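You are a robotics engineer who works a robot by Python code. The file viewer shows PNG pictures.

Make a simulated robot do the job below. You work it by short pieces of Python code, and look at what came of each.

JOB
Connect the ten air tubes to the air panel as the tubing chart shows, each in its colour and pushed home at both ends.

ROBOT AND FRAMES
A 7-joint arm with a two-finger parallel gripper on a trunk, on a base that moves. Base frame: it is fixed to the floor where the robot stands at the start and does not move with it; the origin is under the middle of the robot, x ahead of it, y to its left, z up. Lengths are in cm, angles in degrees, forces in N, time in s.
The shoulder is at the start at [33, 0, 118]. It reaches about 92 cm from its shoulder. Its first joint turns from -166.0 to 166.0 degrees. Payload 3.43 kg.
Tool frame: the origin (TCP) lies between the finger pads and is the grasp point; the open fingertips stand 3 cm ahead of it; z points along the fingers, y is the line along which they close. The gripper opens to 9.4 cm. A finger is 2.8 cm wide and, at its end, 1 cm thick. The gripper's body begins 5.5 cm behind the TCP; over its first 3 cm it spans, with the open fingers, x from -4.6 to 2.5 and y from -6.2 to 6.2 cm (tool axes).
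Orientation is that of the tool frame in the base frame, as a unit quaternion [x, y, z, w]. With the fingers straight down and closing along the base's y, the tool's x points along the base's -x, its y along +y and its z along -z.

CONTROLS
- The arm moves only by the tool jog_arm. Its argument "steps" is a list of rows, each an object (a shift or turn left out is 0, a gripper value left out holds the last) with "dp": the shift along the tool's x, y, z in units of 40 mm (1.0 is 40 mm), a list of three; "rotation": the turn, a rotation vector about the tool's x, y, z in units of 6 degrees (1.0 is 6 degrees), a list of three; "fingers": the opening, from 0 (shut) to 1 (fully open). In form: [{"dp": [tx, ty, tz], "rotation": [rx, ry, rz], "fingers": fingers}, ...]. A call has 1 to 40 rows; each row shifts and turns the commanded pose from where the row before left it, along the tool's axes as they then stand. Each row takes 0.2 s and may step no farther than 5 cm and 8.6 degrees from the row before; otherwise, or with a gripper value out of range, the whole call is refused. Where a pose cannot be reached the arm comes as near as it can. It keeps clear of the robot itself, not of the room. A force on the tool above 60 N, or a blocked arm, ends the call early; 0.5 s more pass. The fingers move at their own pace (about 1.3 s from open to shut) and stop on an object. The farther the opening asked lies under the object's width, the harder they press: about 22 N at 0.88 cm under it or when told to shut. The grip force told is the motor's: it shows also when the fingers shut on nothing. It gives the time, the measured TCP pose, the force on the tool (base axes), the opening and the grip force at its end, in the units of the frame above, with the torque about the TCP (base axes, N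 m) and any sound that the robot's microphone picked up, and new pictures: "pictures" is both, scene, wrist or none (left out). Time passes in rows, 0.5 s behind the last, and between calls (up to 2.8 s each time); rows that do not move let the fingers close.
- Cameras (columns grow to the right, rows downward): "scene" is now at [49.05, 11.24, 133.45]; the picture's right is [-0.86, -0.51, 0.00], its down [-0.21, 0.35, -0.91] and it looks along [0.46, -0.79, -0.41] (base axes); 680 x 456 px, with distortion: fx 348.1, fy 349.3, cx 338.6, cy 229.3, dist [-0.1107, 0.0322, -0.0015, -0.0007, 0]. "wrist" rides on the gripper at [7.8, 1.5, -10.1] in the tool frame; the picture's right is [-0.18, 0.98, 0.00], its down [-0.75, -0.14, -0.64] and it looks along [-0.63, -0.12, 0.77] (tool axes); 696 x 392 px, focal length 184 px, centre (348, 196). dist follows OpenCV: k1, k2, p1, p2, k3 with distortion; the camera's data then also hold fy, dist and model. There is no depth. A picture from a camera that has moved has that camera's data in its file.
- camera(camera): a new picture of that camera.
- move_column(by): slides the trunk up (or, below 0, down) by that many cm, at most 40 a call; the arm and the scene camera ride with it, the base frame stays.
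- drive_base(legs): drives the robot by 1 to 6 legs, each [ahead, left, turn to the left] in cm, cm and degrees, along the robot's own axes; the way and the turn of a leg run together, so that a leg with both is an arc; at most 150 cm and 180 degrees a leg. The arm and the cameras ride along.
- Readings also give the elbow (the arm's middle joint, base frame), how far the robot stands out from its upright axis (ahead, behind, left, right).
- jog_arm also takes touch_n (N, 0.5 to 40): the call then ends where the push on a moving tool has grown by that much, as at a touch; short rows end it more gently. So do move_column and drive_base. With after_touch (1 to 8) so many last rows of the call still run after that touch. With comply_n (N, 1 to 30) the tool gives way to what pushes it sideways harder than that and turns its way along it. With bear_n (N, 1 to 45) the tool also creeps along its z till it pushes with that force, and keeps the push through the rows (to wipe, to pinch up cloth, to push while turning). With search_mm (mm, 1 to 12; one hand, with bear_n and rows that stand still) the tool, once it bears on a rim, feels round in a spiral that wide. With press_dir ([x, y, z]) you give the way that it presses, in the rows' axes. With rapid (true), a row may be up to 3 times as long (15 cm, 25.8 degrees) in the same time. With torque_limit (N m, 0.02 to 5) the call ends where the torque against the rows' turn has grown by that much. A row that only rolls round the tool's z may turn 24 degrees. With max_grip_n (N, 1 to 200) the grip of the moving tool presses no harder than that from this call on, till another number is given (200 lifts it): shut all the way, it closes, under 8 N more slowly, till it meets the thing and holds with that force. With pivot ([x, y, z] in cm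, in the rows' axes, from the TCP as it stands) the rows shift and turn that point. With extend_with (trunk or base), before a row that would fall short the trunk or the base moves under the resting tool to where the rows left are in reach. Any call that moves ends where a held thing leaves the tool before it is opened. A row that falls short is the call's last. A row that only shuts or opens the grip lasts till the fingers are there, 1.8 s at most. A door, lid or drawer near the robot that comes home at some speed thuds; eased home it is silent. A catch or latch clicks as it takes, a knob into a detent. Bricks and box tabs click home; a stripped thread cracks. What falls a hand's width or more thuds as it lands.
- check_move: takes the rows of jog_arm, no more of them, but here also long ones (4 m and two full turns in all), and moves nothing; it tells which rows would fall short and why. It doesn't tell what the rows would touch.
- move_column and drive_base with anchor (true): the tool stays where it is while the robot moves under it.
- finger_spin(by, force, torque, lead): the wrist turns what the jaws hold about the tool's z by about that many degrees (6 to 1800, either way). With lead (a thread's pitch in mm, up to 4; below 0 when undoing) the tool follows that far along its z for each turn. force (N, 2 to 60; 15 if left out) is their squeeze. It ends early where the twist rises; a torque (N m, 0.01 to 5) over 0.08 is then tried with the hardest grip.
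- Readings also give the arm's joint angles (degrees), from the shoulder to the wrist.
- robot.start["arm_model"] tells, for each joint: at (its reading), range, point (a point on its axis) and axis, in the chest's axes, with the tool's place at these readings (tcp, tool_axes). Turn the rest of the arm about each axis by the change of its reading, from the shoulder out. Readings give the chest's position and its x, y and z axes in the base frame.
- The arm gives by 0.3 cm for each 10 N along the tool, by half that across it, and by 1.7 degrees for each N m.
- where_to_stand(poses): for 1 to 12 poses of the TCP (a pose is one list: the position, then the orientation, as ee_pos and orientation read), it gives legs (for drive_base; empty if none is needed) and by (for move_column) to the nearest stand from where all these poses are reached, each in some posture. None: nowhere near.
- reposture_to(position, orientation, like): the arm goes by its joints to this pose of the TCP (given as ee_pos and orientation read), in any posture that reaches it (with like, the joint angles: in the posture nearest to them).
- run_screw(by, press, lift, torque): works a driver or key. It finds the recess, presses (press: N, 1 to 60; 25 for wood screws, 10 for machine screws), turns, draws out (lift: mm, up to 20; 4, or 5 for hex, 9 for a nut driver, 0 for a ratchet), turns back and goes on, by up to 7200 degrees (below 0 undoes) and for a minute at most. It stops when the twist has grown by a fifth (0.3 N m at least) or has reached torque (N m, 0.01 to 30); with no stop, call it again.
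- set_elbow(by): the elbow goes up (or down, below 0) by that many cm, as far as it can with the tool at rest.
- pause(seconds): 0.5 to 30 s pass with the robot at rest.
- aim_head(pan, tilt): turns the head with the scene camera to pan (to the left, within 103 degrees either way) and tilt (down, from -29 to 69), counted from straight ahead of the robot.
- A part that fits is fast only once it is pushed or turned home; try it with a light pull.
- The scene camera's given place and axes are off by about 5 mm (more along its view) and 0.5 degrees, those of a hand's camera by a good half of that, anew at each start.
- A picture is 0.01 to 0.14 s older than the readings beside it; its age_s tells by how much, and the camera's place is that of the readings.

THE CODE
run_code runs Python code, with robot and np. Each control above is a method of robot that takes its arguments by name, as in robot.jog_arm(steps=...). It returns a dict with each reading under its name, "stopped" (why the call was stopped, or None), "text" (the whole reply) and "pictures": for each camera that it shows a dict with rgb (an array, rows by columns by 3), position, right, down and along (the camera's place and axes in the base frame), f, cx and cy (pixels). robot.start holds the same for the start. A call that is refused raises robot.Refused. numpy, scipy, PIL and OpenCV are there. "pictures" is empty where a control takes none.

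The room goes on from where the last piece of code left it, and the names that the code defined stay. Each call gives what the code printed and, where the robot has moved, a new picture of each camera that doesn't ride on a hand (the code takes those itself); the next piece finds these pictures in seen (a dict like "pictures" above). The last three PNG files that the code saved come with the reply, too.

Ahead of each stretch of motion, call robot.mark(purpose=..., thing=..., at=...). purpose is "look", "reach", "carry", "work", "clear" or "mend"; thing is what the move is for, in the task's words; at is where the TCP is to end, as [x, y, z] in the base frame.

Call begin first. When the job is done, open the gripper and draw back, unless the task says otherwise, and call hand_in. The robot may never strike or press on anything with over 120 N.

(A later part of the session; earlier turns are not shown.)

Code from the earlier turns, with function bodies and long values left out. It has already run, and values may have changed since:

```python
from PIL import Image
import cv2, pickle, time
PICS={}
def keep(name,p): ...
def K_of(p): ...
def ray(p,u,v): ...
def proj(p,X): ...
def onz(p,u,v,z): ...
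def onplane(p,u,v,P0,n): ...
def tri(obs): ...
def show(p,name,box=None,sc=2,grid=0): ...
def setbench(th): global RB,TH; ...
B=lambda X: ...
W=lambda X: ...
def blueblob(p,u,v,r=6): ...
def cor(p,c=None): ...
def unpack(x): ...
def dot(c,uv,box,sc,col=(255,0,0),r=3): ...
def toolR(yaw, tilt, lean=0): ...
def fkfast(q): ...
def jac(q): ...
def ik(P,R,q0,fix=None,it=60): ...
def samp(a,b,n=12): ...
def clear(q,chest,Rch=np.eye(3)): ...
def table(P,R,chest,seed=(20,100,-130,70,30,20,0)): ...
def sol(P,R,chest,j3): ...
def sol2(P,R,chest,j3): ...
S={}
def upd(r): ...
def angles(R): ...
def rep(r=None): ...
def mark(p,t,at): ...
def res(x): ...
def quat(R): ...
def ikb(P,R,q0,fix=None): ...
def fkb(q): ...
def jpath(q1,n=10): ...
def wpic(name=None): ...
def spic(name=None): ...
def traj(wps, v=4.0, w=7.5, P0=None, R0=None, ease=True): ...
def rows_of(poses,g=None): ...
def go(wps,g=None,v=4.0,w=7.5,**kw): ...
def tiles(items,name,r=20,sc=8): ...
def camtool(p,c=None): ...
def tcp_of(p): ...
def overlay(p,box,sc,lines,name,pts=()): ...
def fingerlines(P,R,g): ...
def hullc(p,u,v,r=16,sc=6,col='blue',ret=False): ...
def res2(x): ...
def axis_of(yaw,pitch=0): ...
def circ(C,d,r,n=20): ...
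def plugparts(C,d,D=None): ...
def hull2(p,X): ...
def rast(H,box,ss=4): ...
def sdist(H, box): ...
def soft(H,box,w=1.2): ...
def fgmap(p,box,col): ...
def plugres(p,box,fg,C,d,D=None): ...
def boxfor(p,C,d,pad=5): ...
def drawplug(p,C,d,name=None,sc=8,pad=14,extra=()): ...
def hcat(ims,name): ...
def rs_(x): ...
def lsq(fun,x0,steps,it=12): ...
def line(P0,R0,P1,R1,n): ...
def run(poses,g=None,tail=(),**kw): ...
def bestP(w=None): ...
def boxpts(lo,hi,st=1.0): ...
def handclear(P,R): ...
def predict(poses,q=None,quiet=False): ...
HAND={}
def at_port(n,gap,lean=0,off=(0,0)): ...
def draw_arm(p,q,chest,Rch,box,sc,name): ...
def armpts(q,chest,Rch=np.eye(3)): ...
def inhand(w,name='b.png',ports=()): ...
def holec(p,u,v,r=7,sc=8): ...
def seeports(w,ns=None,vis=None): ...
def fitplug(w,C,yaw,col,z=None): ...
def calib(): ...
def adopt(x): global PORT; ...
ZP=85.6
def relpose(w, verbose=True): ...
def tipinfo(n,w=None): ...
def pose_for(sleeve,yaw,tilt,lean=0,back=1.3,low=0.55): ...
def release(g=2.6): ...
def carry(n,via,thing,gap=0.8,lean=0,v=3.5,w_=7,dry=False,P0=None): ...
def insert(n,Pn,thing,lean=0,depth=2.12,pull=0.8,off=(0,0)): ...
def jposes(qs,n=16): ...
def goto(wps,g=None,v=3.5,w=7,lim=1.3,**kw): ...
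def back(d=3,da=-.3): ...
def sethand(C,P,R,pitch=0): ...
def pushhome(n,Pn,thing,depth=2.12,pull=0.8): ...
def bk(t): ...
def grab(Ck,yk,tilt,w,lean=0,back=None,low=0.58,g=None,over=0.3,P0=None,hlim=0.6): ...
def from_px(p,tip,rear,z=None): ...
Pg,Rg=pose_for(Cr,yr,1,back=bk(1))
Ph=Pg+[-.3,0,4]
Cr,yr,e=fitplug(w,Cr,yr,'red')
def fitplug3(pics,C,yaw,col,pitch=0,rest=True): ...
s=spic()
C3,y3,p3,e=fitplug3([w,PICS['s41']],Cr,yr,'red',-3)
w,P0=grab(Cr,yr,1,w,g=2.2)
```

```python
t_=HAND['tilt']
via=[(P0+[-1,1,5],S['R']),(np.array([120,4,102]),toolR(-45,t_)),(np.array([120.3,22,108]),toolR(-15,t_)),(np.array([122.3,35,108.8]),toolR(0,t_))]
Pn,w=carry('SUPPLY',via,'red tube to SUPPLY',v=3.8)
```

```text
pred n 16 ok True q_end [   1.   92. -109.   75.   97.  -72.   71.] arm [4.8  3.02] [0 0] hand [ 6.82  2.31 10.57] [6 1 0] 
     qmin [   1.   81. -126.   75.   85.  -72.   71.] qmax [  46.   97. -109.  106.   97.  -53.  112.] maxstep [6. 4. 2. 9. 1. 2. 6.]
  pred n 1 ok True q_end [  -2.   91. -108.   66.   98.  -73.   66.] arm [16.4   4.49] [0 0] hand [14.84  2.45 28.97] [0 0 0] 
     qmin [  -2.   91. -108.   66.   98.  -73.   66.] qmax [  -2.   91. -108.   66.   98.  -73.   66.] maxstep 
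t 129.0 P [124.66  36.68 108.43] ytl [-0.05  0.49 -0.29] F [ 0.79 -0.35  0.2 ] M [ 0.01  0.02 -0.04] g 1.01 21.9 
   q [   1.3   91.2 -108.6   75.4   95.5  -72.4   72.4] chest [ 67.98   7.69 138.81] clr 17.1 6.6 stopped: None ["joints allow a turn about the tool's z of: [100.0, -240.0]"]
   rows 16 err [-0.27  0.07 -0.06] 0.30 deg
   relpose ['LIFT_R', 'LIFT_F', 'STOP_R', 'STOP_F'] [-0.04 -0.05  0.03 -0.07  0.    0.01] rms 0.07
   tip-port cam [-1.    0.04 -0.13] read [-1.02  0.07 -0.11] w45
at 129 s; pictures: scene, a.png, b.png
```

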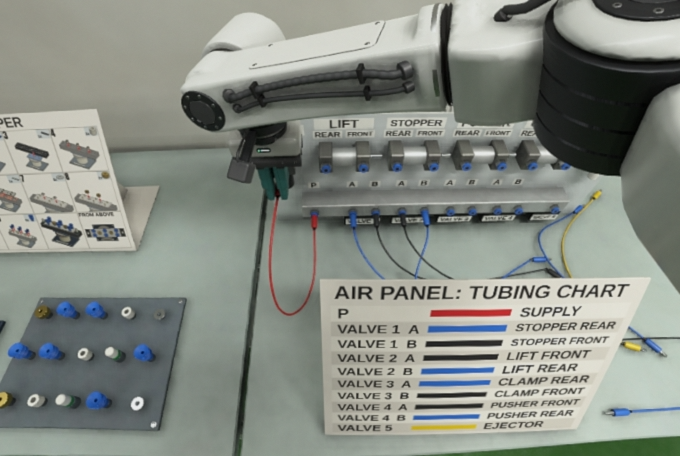

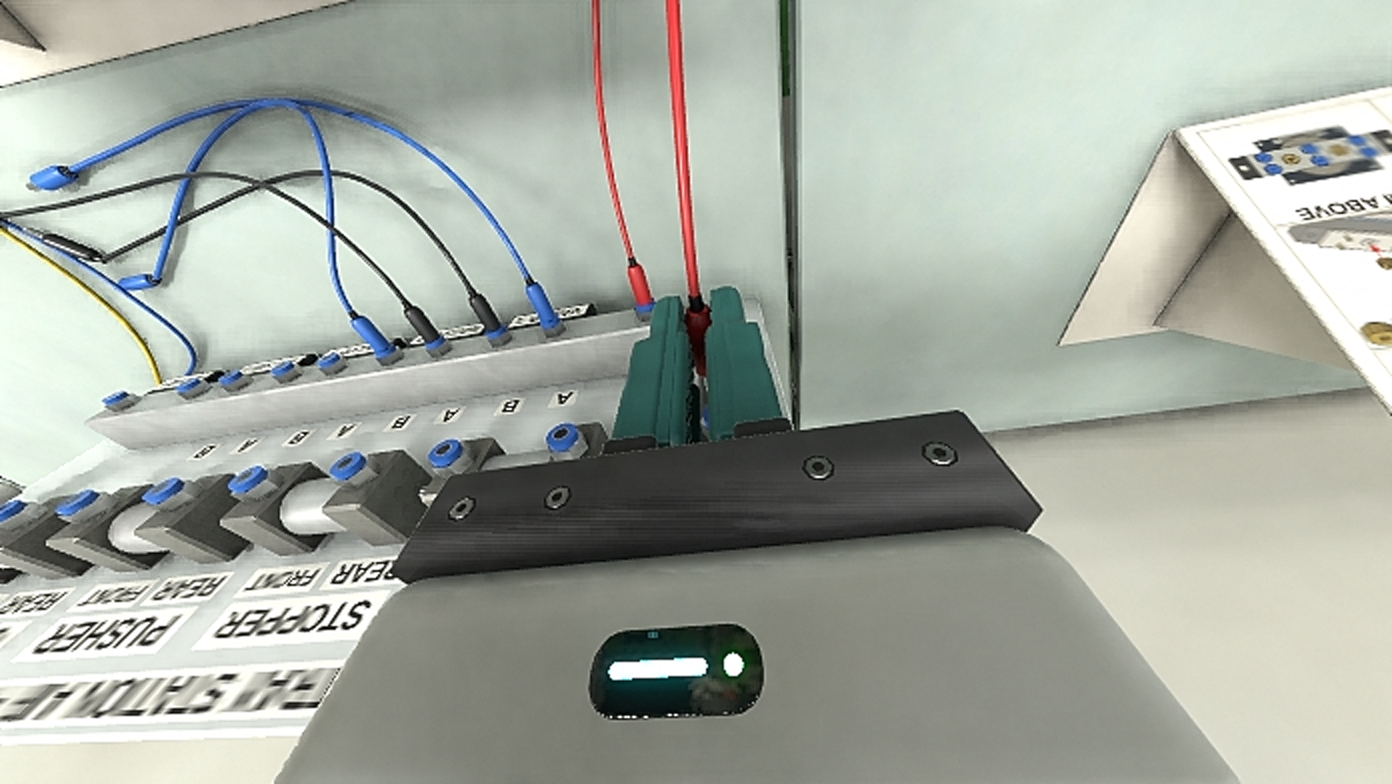

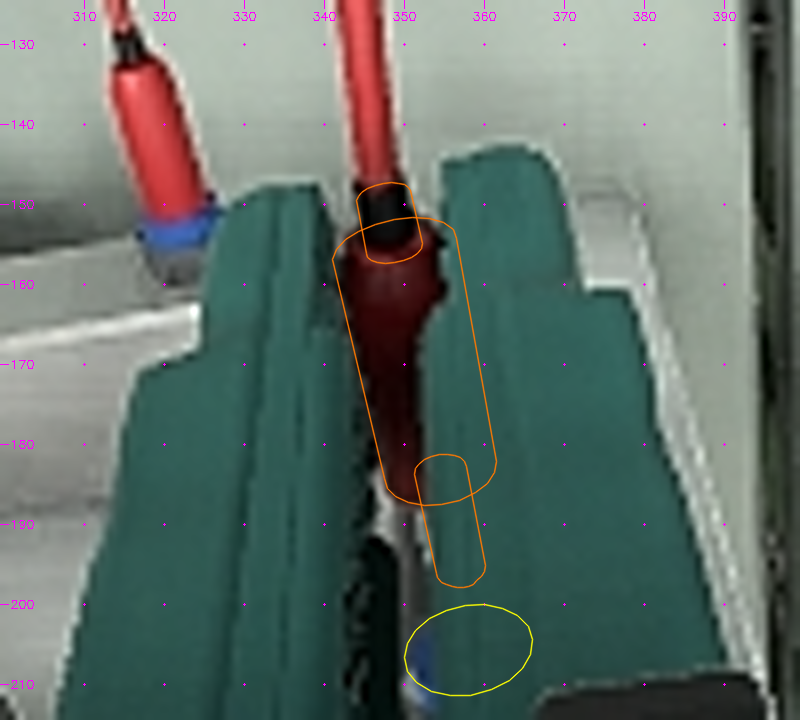

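```python
Pn,w,ok=insert('SUPPLY',Pn,'red tube into SUPPLY')
w45=PICS['w45'];show(w45,'a.png',(0,30,240,200),6,20);
```

```text
t 132.7 P [127.24  36.78 108.45] ytl [-0.17  0.57  0.06] F [ 0.92  0.5  -1.5 ] M [ 0.03  0.07 -0.01] g 1.01 22.4 
   q [  -1.1   89.5 -106.9   67.1   95.7  -73.9   66.8] chest [ 67.87   7.7  138.93] clr 16.2 4.6 stopped: None ["joints allow a turn about the tool's z of: [120.0, -230.0]", 'heard: snap']
   rows 17 err [ 0.19  0.17 -0.04]
   relpose ['LIFT_R', 'LIFT_F', 'STOP_R'] [-0.03  0.07 -0.02 -0.03  0.01  0.03] rms 0.15
   tip-port cam [ 1.53  0.01 -0.06] read [ 1.49  0.05 -0.  ] w46
   INSERT SUPPLY CHECK depth 1.53 pull 0.9
at 133 s; pictures: scene, b.png, a.png
```

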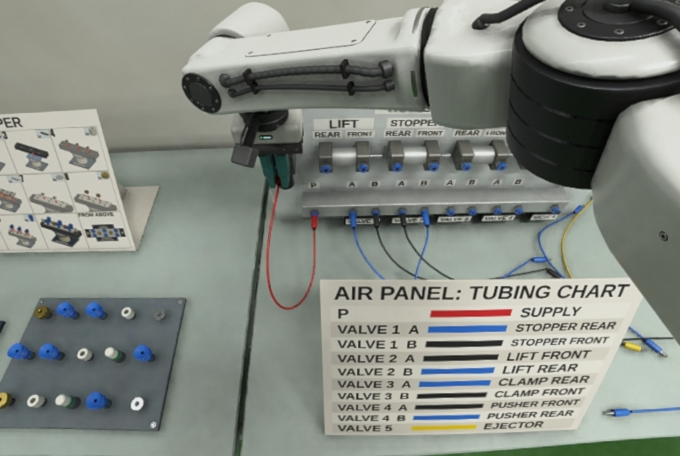

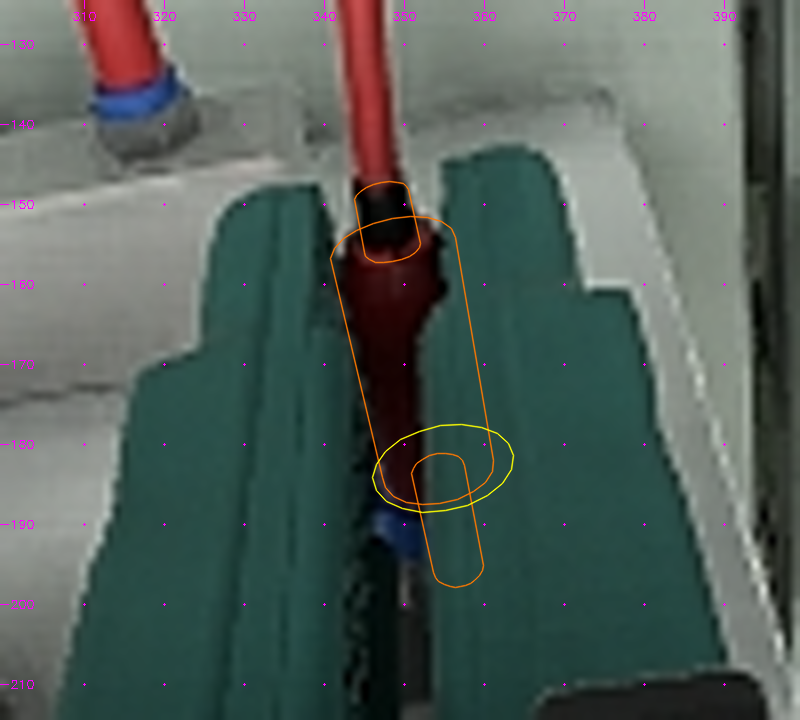

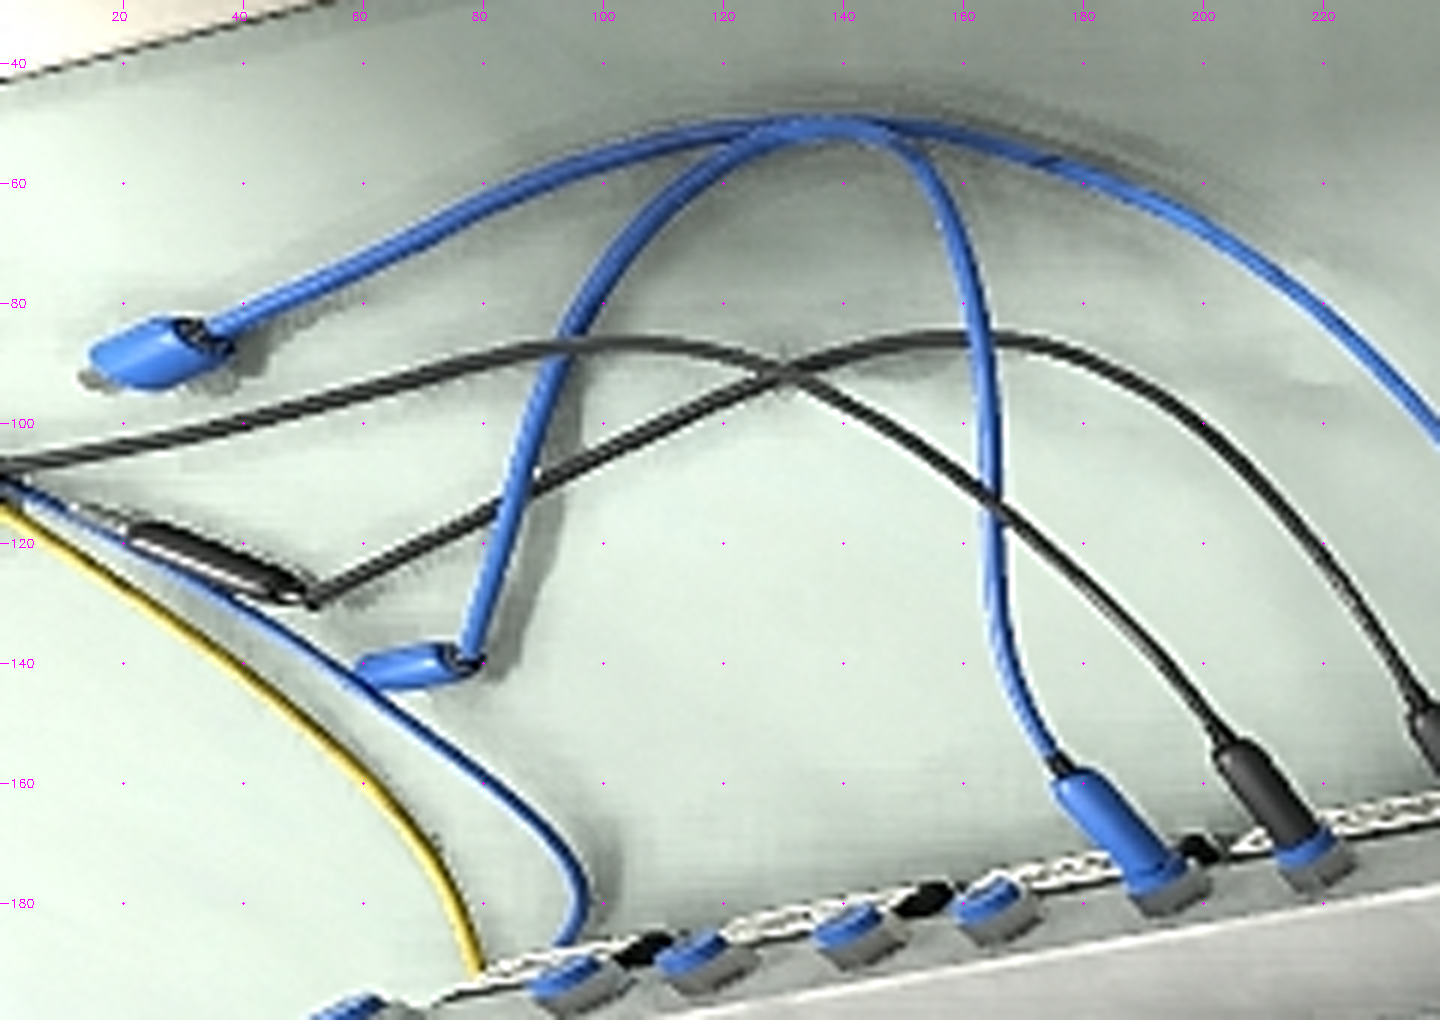

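```python
Ca,ya=from_px(w45,(52,143),(77,139.7))
mark('clear','red tube',back()[0]);release(2.6)
mark('reach','blue tube of VALVE 2 B, second plug',[121.3,-11.5,88.2])
goto([back(2.5,-.6),(np.array([123.5,26,110]),toolR(-10,2)),(np.array([121.3,0,105]),toolR(-55,4)),(np.array([120.6,-13,100]),toolR(-85,6))],v=4.3,w=7.5)
w=wpic();print(w['name']);show(w,'a.png');s=spic();print(s['name'])
```

```text
plug [121.74 -16.35  85.6 ] yaw -94 len 5.4
   released g 2.59 F [-0.49 -0.1   0.5 ] []
  pred n 15 ok True q_end [  53.   91. -122.   93.   84.  -61.  127.] arm [9.86 6.38] [14 14] hand [ 9.51  3.22 20.22] [ 7 12 14] 
     qmin [   0.   91. -122.   70.   83.  -75.   68.] qmax [  53.   97. -106.  105.   97.  -61.  127.] maxstep [ 7.  2.  1. 11.  2.  2.  9.]
t 137.0 P [120.78 -13.02  99.91] ytl [-84.94   5.94  -0.21] F [ 0.54 -0.6  -0.7 ] M [-0.03 -0.02  0.02] g 2.59 0.1 
   q [  53.6   92.9 -121.3   93.8   85.6  -62.1  126. ] chest [ 67.9    7.72 136.98] clr 10.1 6.1 stopped: None ["joints allow a turn about the tool's z of: [100.0, -290.0]"]
   rows 15 err [ 0.18 -0.02 -0.09] 0.23 deg
w47
s48
at 137 s; pictures: scene, a.png
```

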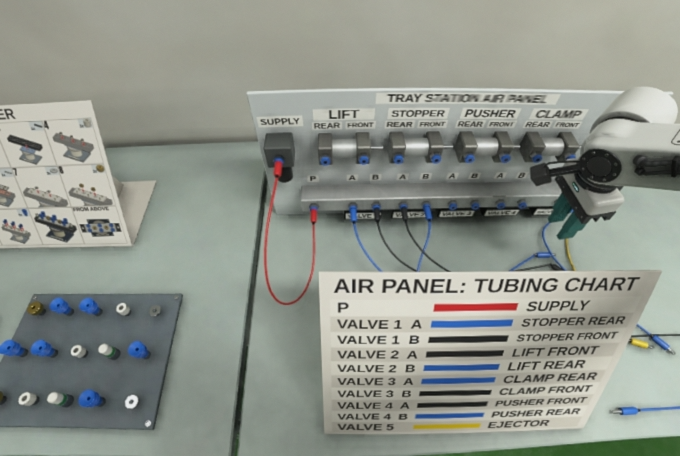

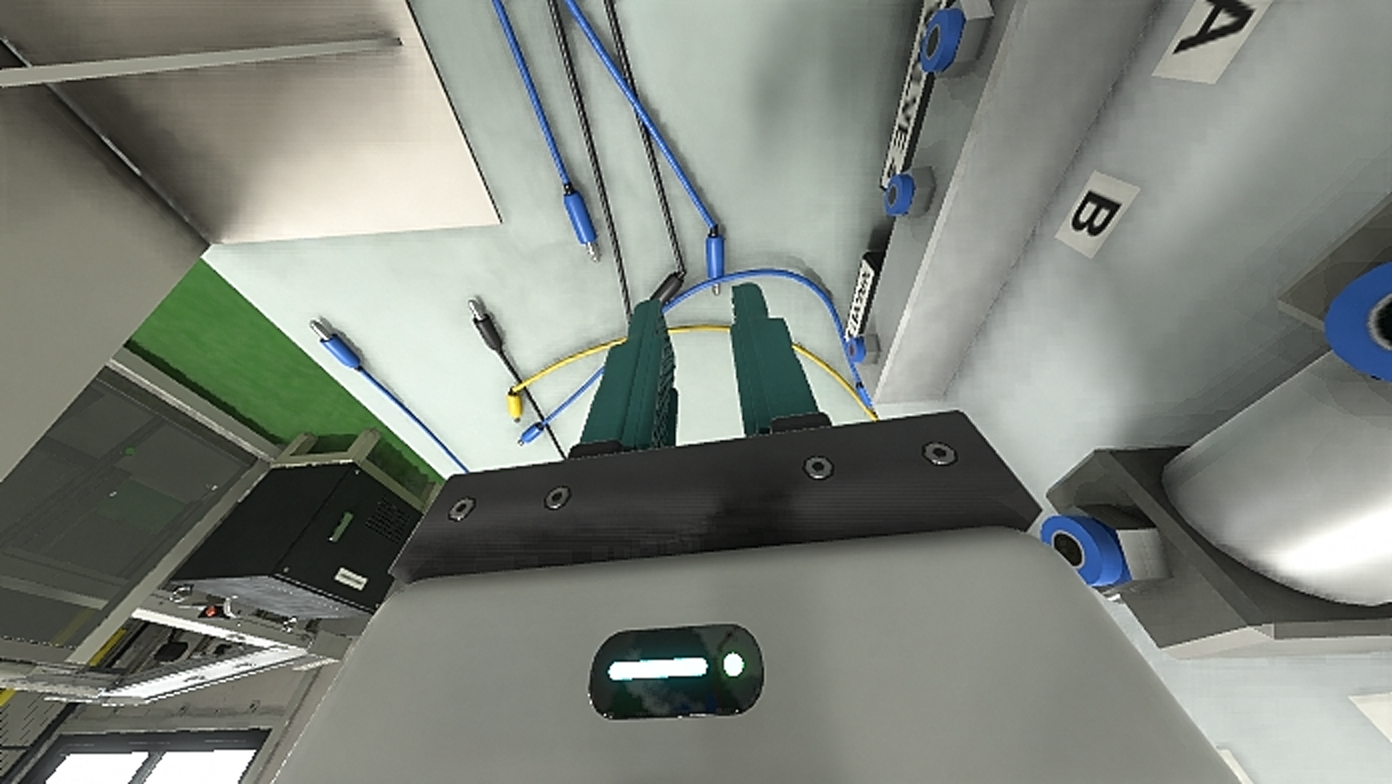

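```python
def ortho(p,a0,a1,b0,b1,name=None,z=85.4,res=20,grid=5):
    c=cor(p);A=np.arange(a1,a0,-1/res);Bv=np.arange(b1,b0,-1/res);aa,bb=np.meshgrid(A,Bv,indexing='ij')
    X=W(np.stack([aa,bb,np.full_like(aa,z)],-1).reshape(-1,3));d=X-c['position'];dep=d@c['along']
    x_=(d@c['right'])/dep;y_=(d@c['down'])/dep
    if 'dist' in c:
        k1,k2,p1,p2,_=c['dist'];r2=x_**2+y_**2;f_=1+k1*r2+k2*r2**2
        x_,y_=x_*f_+2*p1*x_*y_+p2*(r2+2*x_**2),y_*f_+p1*(r2+2*y_**2)+2*p2*x_*y_
    u=x_*c['f']+c['cx'];v=y_*c.get('fy',c['f'])+c['cy'];u[dep<1]=-1
    im=cv2.remap(p['rgb'],u.reshape(aa.shape).astype(np.float32),v.reshape(aa.shape).astype(np.float32),cv2.INTER_CUBIC)
    for a in range(int(np.ceil(a0/grid))*grid,int(a1)+1,grid):
        Y=int((a1-a)*res);cv2.putText(im,str(a),(2,Y+4),0,.45,(255,0,255),1)
        for b in range(int(np.ceil(b0/grid))*grid,int(b1)+1,grid): cv2.drawMarker(im,(int((b1-b)*res),Y),(255,0,255),cv2.MARKER_CROSS,5,1)
    for b in range(int(np.ceil(b0/grid))*grid,int(b1)+1,grid): cv2.putText(im,str(b),(int((b1-b)*res)-10,14),0,.45,(255,0,255),1)
    if name: Image.fromarray(im).save(name)
    return im
ortho(w,95,135,-42,0,'a.png',res=26)
Ca,ya=from_px(w,(358.7,147),(357.5,116.5));Ca,ya,e=fitplug(w,Ca,ya,'blue');print(Ca,ya,e);drawplug(cor(w),Ca,axis_of(ya),'b.png',pad=25,sc=10);
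```

```text
plug [121.81 -16.23  85.6 ] yaw -91 len 4.4
[121.71 -16.3   85.6 ] -89.269611812373 0.2915823995343948
at 137 s; pictures: a.png, b.png
```

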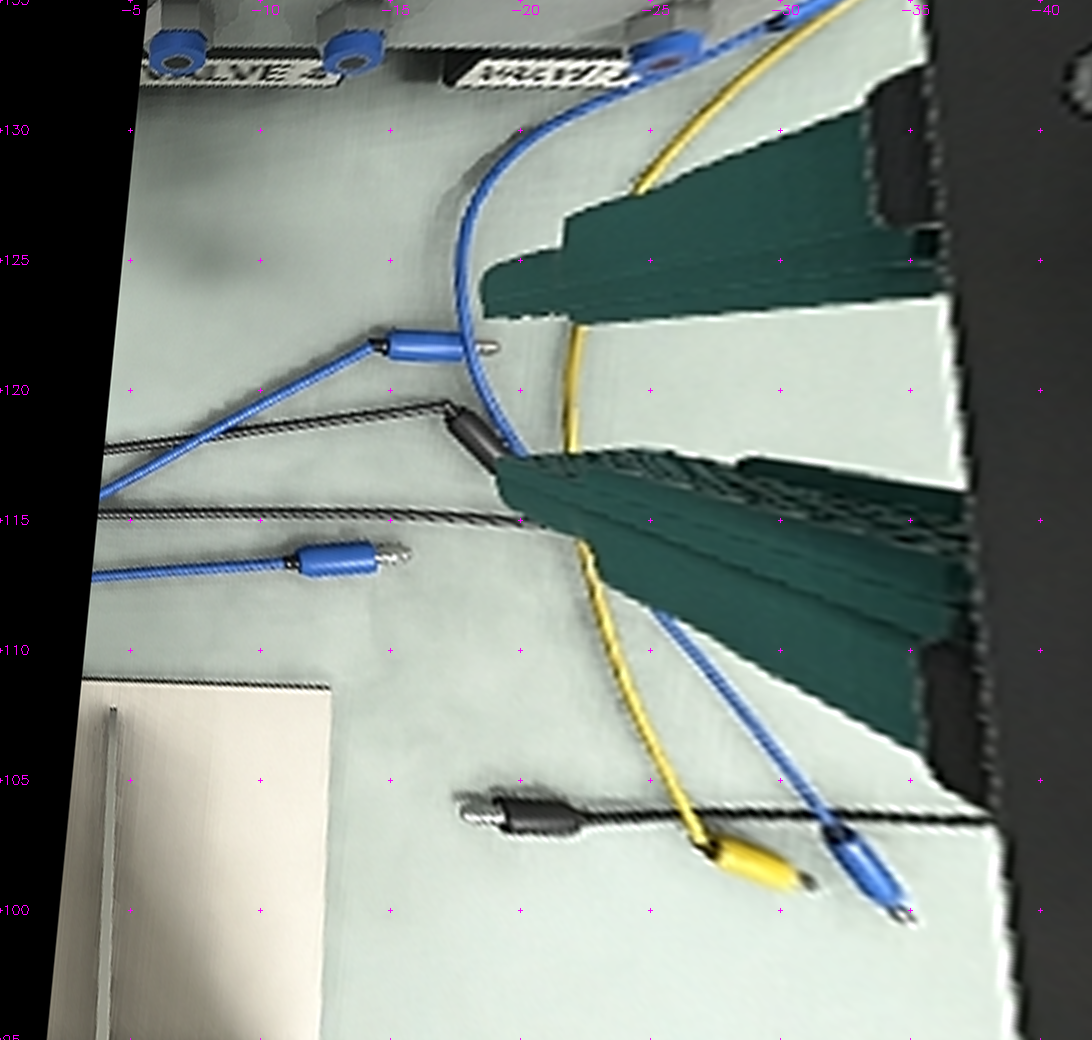

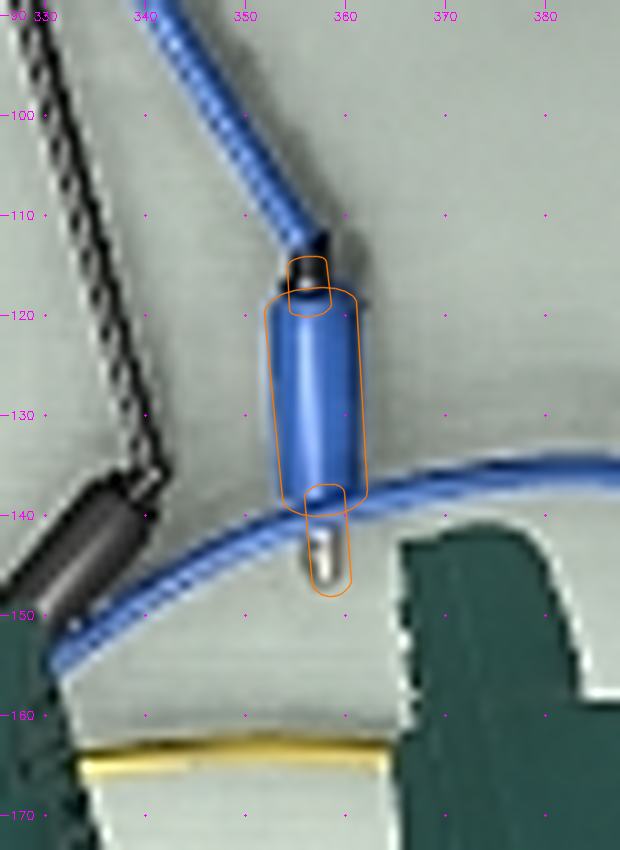

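```python
w47=w
Pg,Rg=pose_for(Ca,ya,5,back=1.8);Ph=Pg+[0,0,2.8]
mark('reach','blue tube of VALVE 2 B, second plug',Pg)
goto([(Ph,Rg)],g=1.8,v=3)
w=wpic();s=spic();print(w['name'])
print(fitplug(w,Ca,ya,'blue'));print(fitplug3([w,w47],Ca,ya,'blue',-4));print(fitplug3([w,w47],Ca,ya,'blue',-4,False))
C3,y3,p3,e=fitplug3([w,w47],Ca,ya,'blue',-4)
hcat([drawplug(cor(p),C3,axis_of(y3,p3),sc=12,pad=10) for p in (w,w47,PICS['s48'],PICS['w45'])],'a.png');show(w,'b.png',(220,40,480,240),4);
```

```text
pred n 5 ok True q_end [  50.   83. -125.   79.   84.  -57.  123.] arm [4.5  3.53] [4 4] hand [11.37  2.68 11.23] [0 2 4] 
     qmin [  50.   83. -125.   79.   84.  -61.  123.] qmax [  53.   91. -122.   92.   85.  -57.  126.] maxstep [1. 3. 1. 4. 1. 1. 1.]
t 138.5 P [121.71 -15.76  90.94] ytl [-89.47   4.94   0.25] F [-0.3   0.45  0.5 ] M [0.02 0.01 0.03] g 1.79 0.1 
   q [  50.6   82.4 -124.8   78.8   83.4  -56.9  122.6] chest [ 67.91   7.83 137.05] clr 4.4 3.6 stopped: None ["joints allow a turn about the tool's z of: [50.0, -290.0]"]
   rows 5 err [ 0.   -0.12 -0.02] 0.33 deg
w49
(array([121.95, -16.24,  85.6 ]), np.float64(-89.86581847962812), 0.36439982415573297)
(array([121.89, -16.32,  85.61]), np.float64(-91.23844121356953), np.float64(0.2922417832803266), 0.3591340110270602)
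(array([121.81, -17.07,  83.77]), np.float64(-90.17706049302512), np.float64(12.119696874995155), 0.32479607766564994)
at 138 s; pictures: scene, a.png, b.png
```

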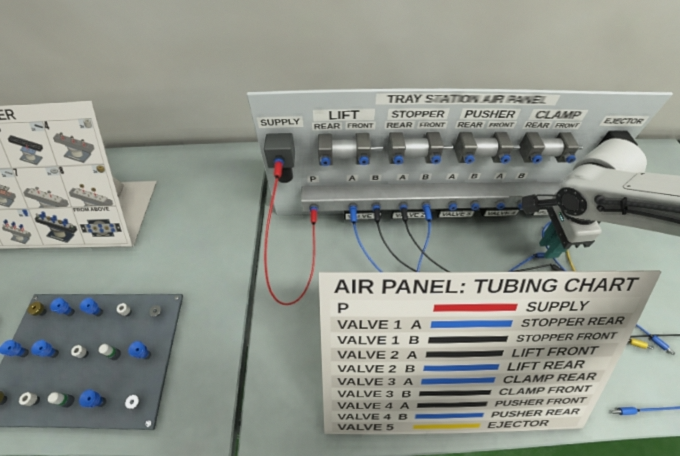

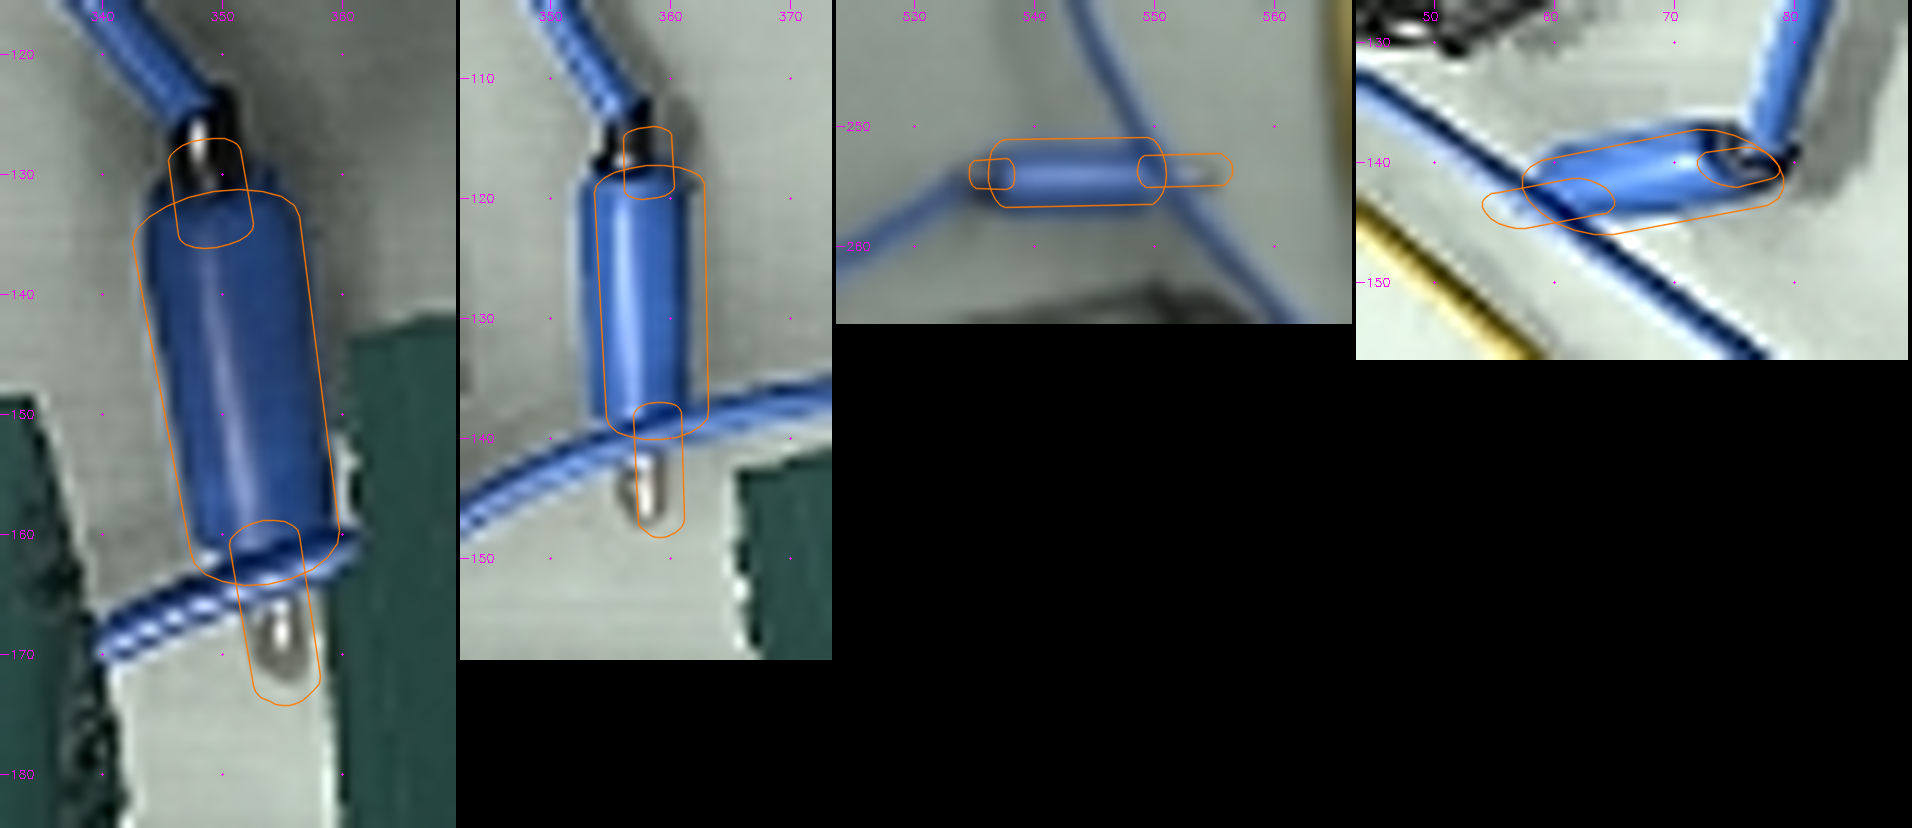

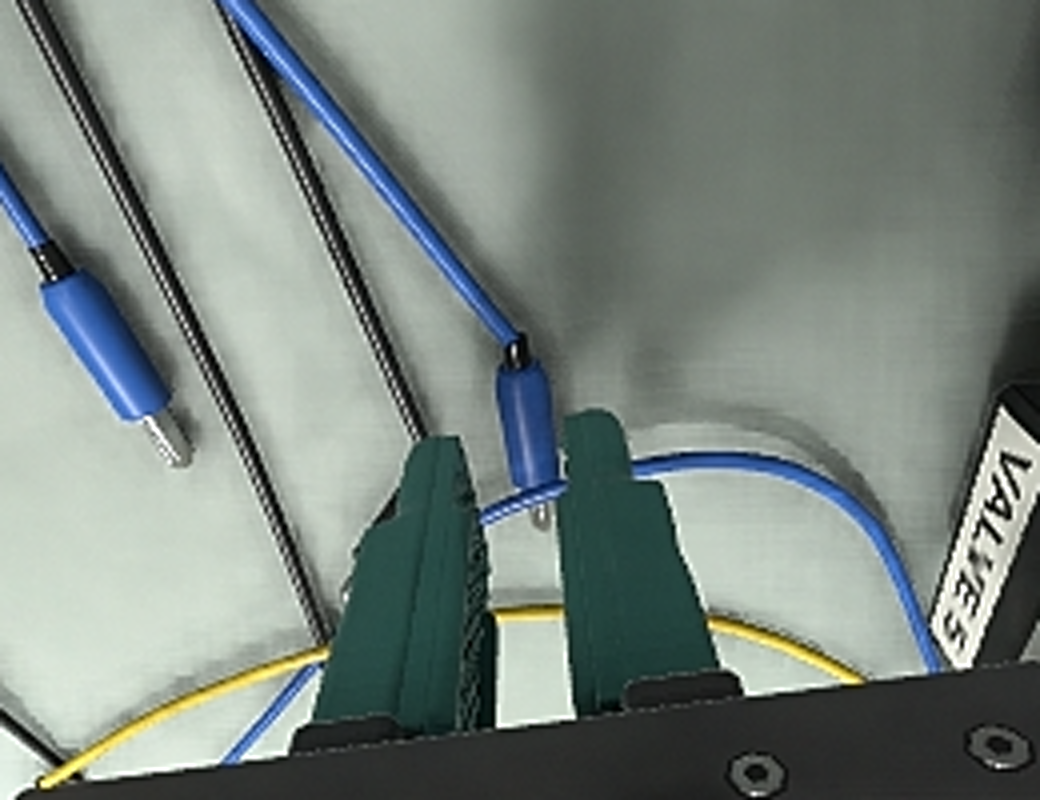

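```python
def ends(p,tip,boot):
    c=cor(p);t=B(onz(c,*tip,ZP));b=B(onz(c,*boot,ZP));print('   ',p['name'],t,b,'apparent length %.2f'%np.linalg.norm(t-b));return t,b
ends(PICS['w42'],(360.3,167.3),(350.8,121.3))
ends(w,(220+184/4-.4,40+467/4-.4),(220+42/4-.4,40+246/4-.4))
ends(w,(355,172),(348.6,123.5));ends(w47,(358,147),(356.3,111.9));
```

```text
w42 [123.95 -10.3   85.6 ] [122.17  -5.72  85.6 ] apparent length 4.91
    w49 [113.97 -15.69  85.6 ] [113.68 -10.81  85.6 ] apparent length 4.88
    w49 [121.8  -19.01  85.6 ] [122.01 -14.06  85.6 ] apparent length 4.96
    w47 [121.65 -19.05  85.6 ] [121.73 -14.07  85.6 ] apparent length 4.98
at 138 s; pictures: none, as the robot has not moved
```

```python
def manual(p,tip,boot):
    t,b=ends(p,tip,boot);d=(t-b)/np.linalg.norm(t-b);C=(t-d*2.93+b+d*1.97)/2
    return C,float(np.degrees(np.arctan2(d[1],d[0])))
Ca,ya=manual(w,(355,172),(348.6,123.5));print(Ca,ya)
w,P0=grab(Ca,-91.8,5,w,back=1.8)
```

```text
w49 [121.8  -19.01  85.6 ] [122.01 -14.06  85.6 ] apparent length 4.96
[121.93 -16.06  85.6 ] -92.43336982013727
  pred n 11 ok True q_end [  48.   79. -125.   73.   83.  -56.  123.] arm [2.67 2.65] [10 10] hand [13.43  2.31  8.1 ] [10 10 10] 
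     qmin [  48.   79. -125.   73.   83.  -57.  123.] qmax [  50.   82. -125.   78.   83.  -56.  124.] maxstep [1. 1. 0. 1. 0. 0. 1.]
t 142.0 P [121.93 -15.22  88.09] ytl [-91.44   4.97   0.01] F [-1.29 -0.17  1.6 ] M [0.04 0.06 0.  ] g 1.03 22.4 
   q [  48.6   78.6 -124.8   73.9   82.5  -56.3  123.4] chest [ 67.9    7.83 137.05] clr 2.7 2.8 stopped: None ['mean force: [-0.47, 0.43, 1.15]', "joints allow a turn about the tool's z of: [50.0, -290.0]", 'a touch in row 11; it went on from row 12']
   grasp P [121.88 -15.23  88.08] aim [121.95 -15.39  88.13]
   hand [-0.6   0.    2.54] tilt 5.0
at 142 s; pictures: scene, b.png
```

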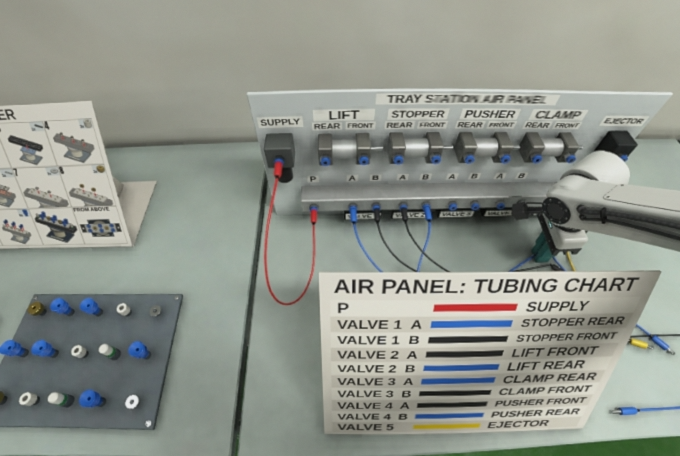

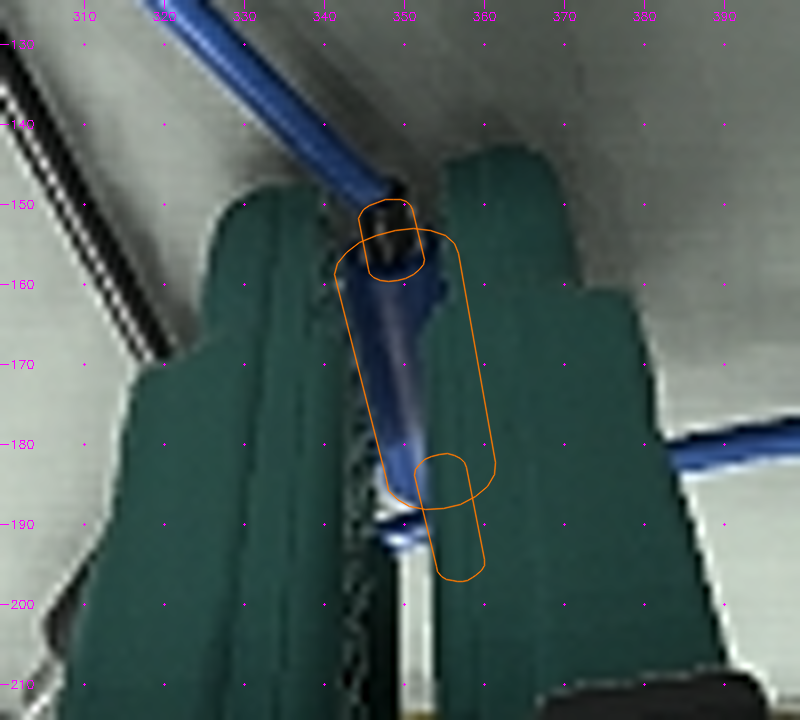

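```python
t_=HAND['tilt']
via=[(P0+[0,2.8,.7],S['R']),(np.array([121.8,-11,100]),toolR(-85,t_)),(np.array([121.3,-6,116]),toolR(-65,t_)),(np.array([119.5,13,116]),toolR(-25,t_)),(np.array([121.8,27,110]),toolR(-3,t_))]
Pn,w=carry('LIFT_R',via,'blue tube of VALVE 2 B to LIFT REAR',v=3.8)
```

```text
pred n 21 ok True q_end [  15.   95. -109.   91.   89.  -70.   76.] arm [2.89 3.34] [0 0] hand [9.1  2.1  8.73] [19  0  0] 
     qmin [  15.   79. -125.   77.   81.  -72.   76.] qmax [  55.  106. -104.  114.   97.  -57.  128.] maxstep [5. 4. 3. 7. 3. 2. 6.]
  pred n 1 ok True q_end [  13.   94. -109.   85.   91.  -70.   72.] arm [17.01  5.56] [0 0] hand [11.32  3.23 28.78] [0 0 0] 
     qmin [  13.   94. -109.   85.   91.  -70.   72.] qmax [  13.   94. -109.   85.   91.  -70.   72.] maxstep 
t 146.7 P [124.87  29.03 108.29] ytl [-0.05  4.82  0.16] F [-0.36  0.23 -1.1 ] M [ 0.01 -0.02  0.  ] g 1.03 21.9 
   q [  14.1   93.8 -109.6   90.1   89.1  -69.    75.7] chest [ 67.95   7.75 137.67] clr 16.0 7.2 stopped: None ["joints allow a turn about the tool's z of: [100.0, -240.0]"]
   rows 21 err [ 0.26  0.22 -0.21] 0.23 deg
   relpose ['LIFT_F', 'STOP_R', 'STOP_F', 'PUSH_R', 'PUSH_F', 'CLAMP_R'] [ 0.05 -0.03 -0.02 -0.06 -0.01  0.03] rms 0.09
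   tip-port cam [-0.6   0.13 -0.23] read [-0.57  0.17 -0.24] w52
at 147 s; pictures: scene, a.png, b.png
```

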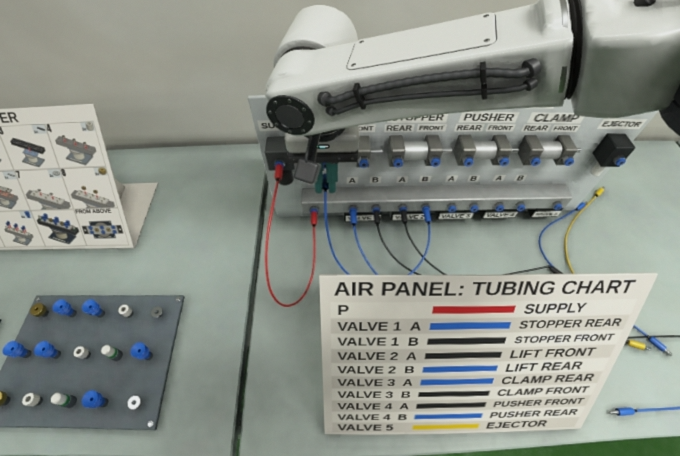

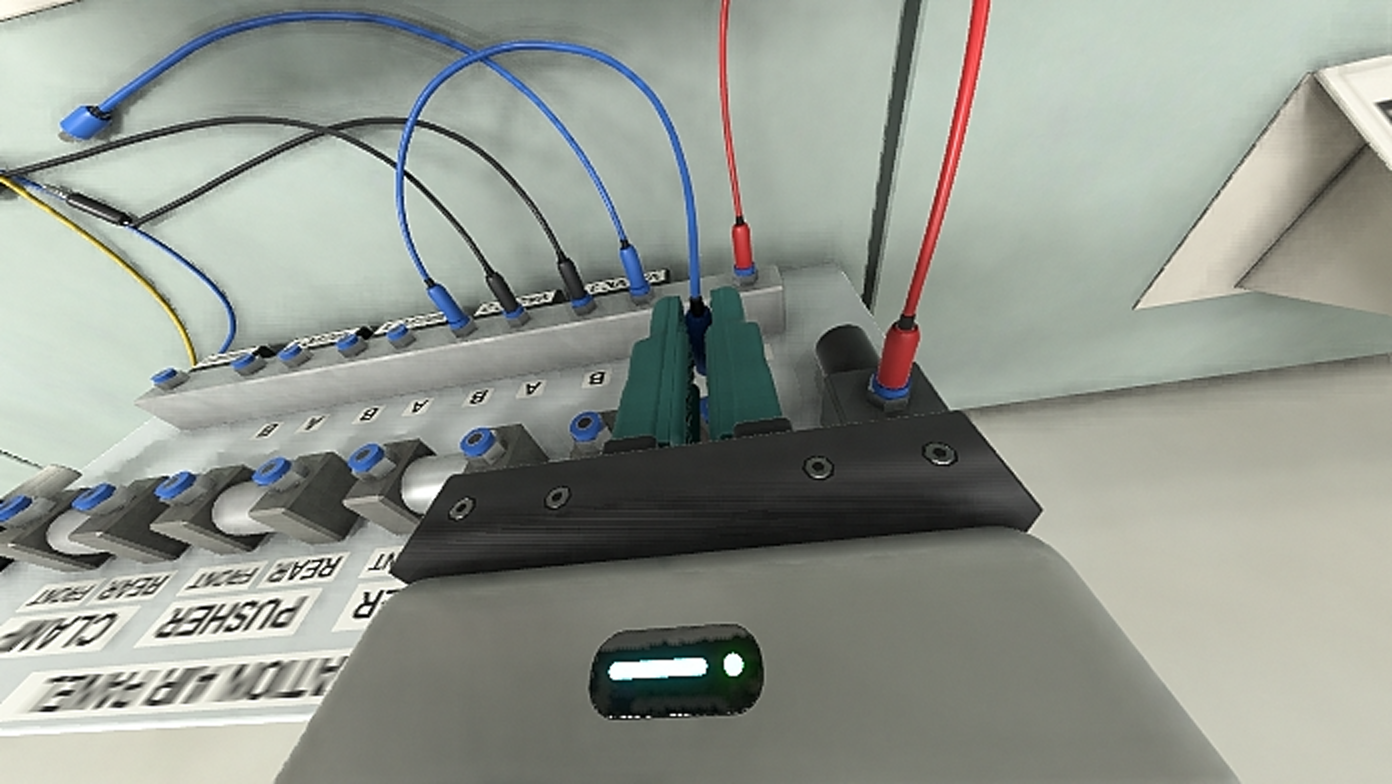

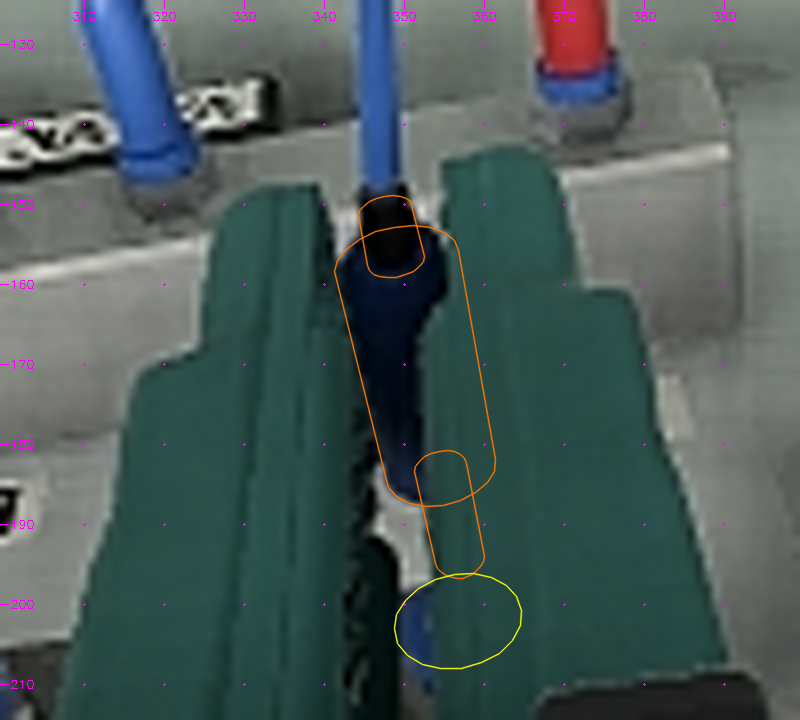

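```python
Pn,w,ok=insert('LIFT_R',Pn,'blue tube into LIFT REAR',depth=2.2,pull=0.95)
w52=PICS['w52'];ortho(w52,105,135,-32,5,'a.png',res=28);
```

```text
t 150.5 P [126.91  28.91 108.52] ytl [0.17 5.18 0.07] F [ 5.75  5.2  -3.1 ] M [ 0.13 -0.09  0.19] g 1.03 22.0 
   q [  12.7   92.9 -108.5   85.2   89.3  -70.2   72. ] chest [ 67.93   7.72 137.64] clr 17.1 5.7 stopped: None ["joints allow a turn about the tool's z of: [100.0, -240.0]", 'heard: snap']
   rows 17 err [0.25 0.1  0.02]
   relpose ['LIFT_F', 'STOP_R', 'STOP_F', 'PUSH_R'] [-0.04  0.01 -0.01  0.03  0.01 -0.  ] rms 0.21
   tip-port cam [ 1.57 -0.01 -0.  ] read [1.52 0.05 0.02] w53
   INSERT LIFT_R ok depth 1.57 pull 5.8
at 151 s; pictures: scene, b.png, a.png
```

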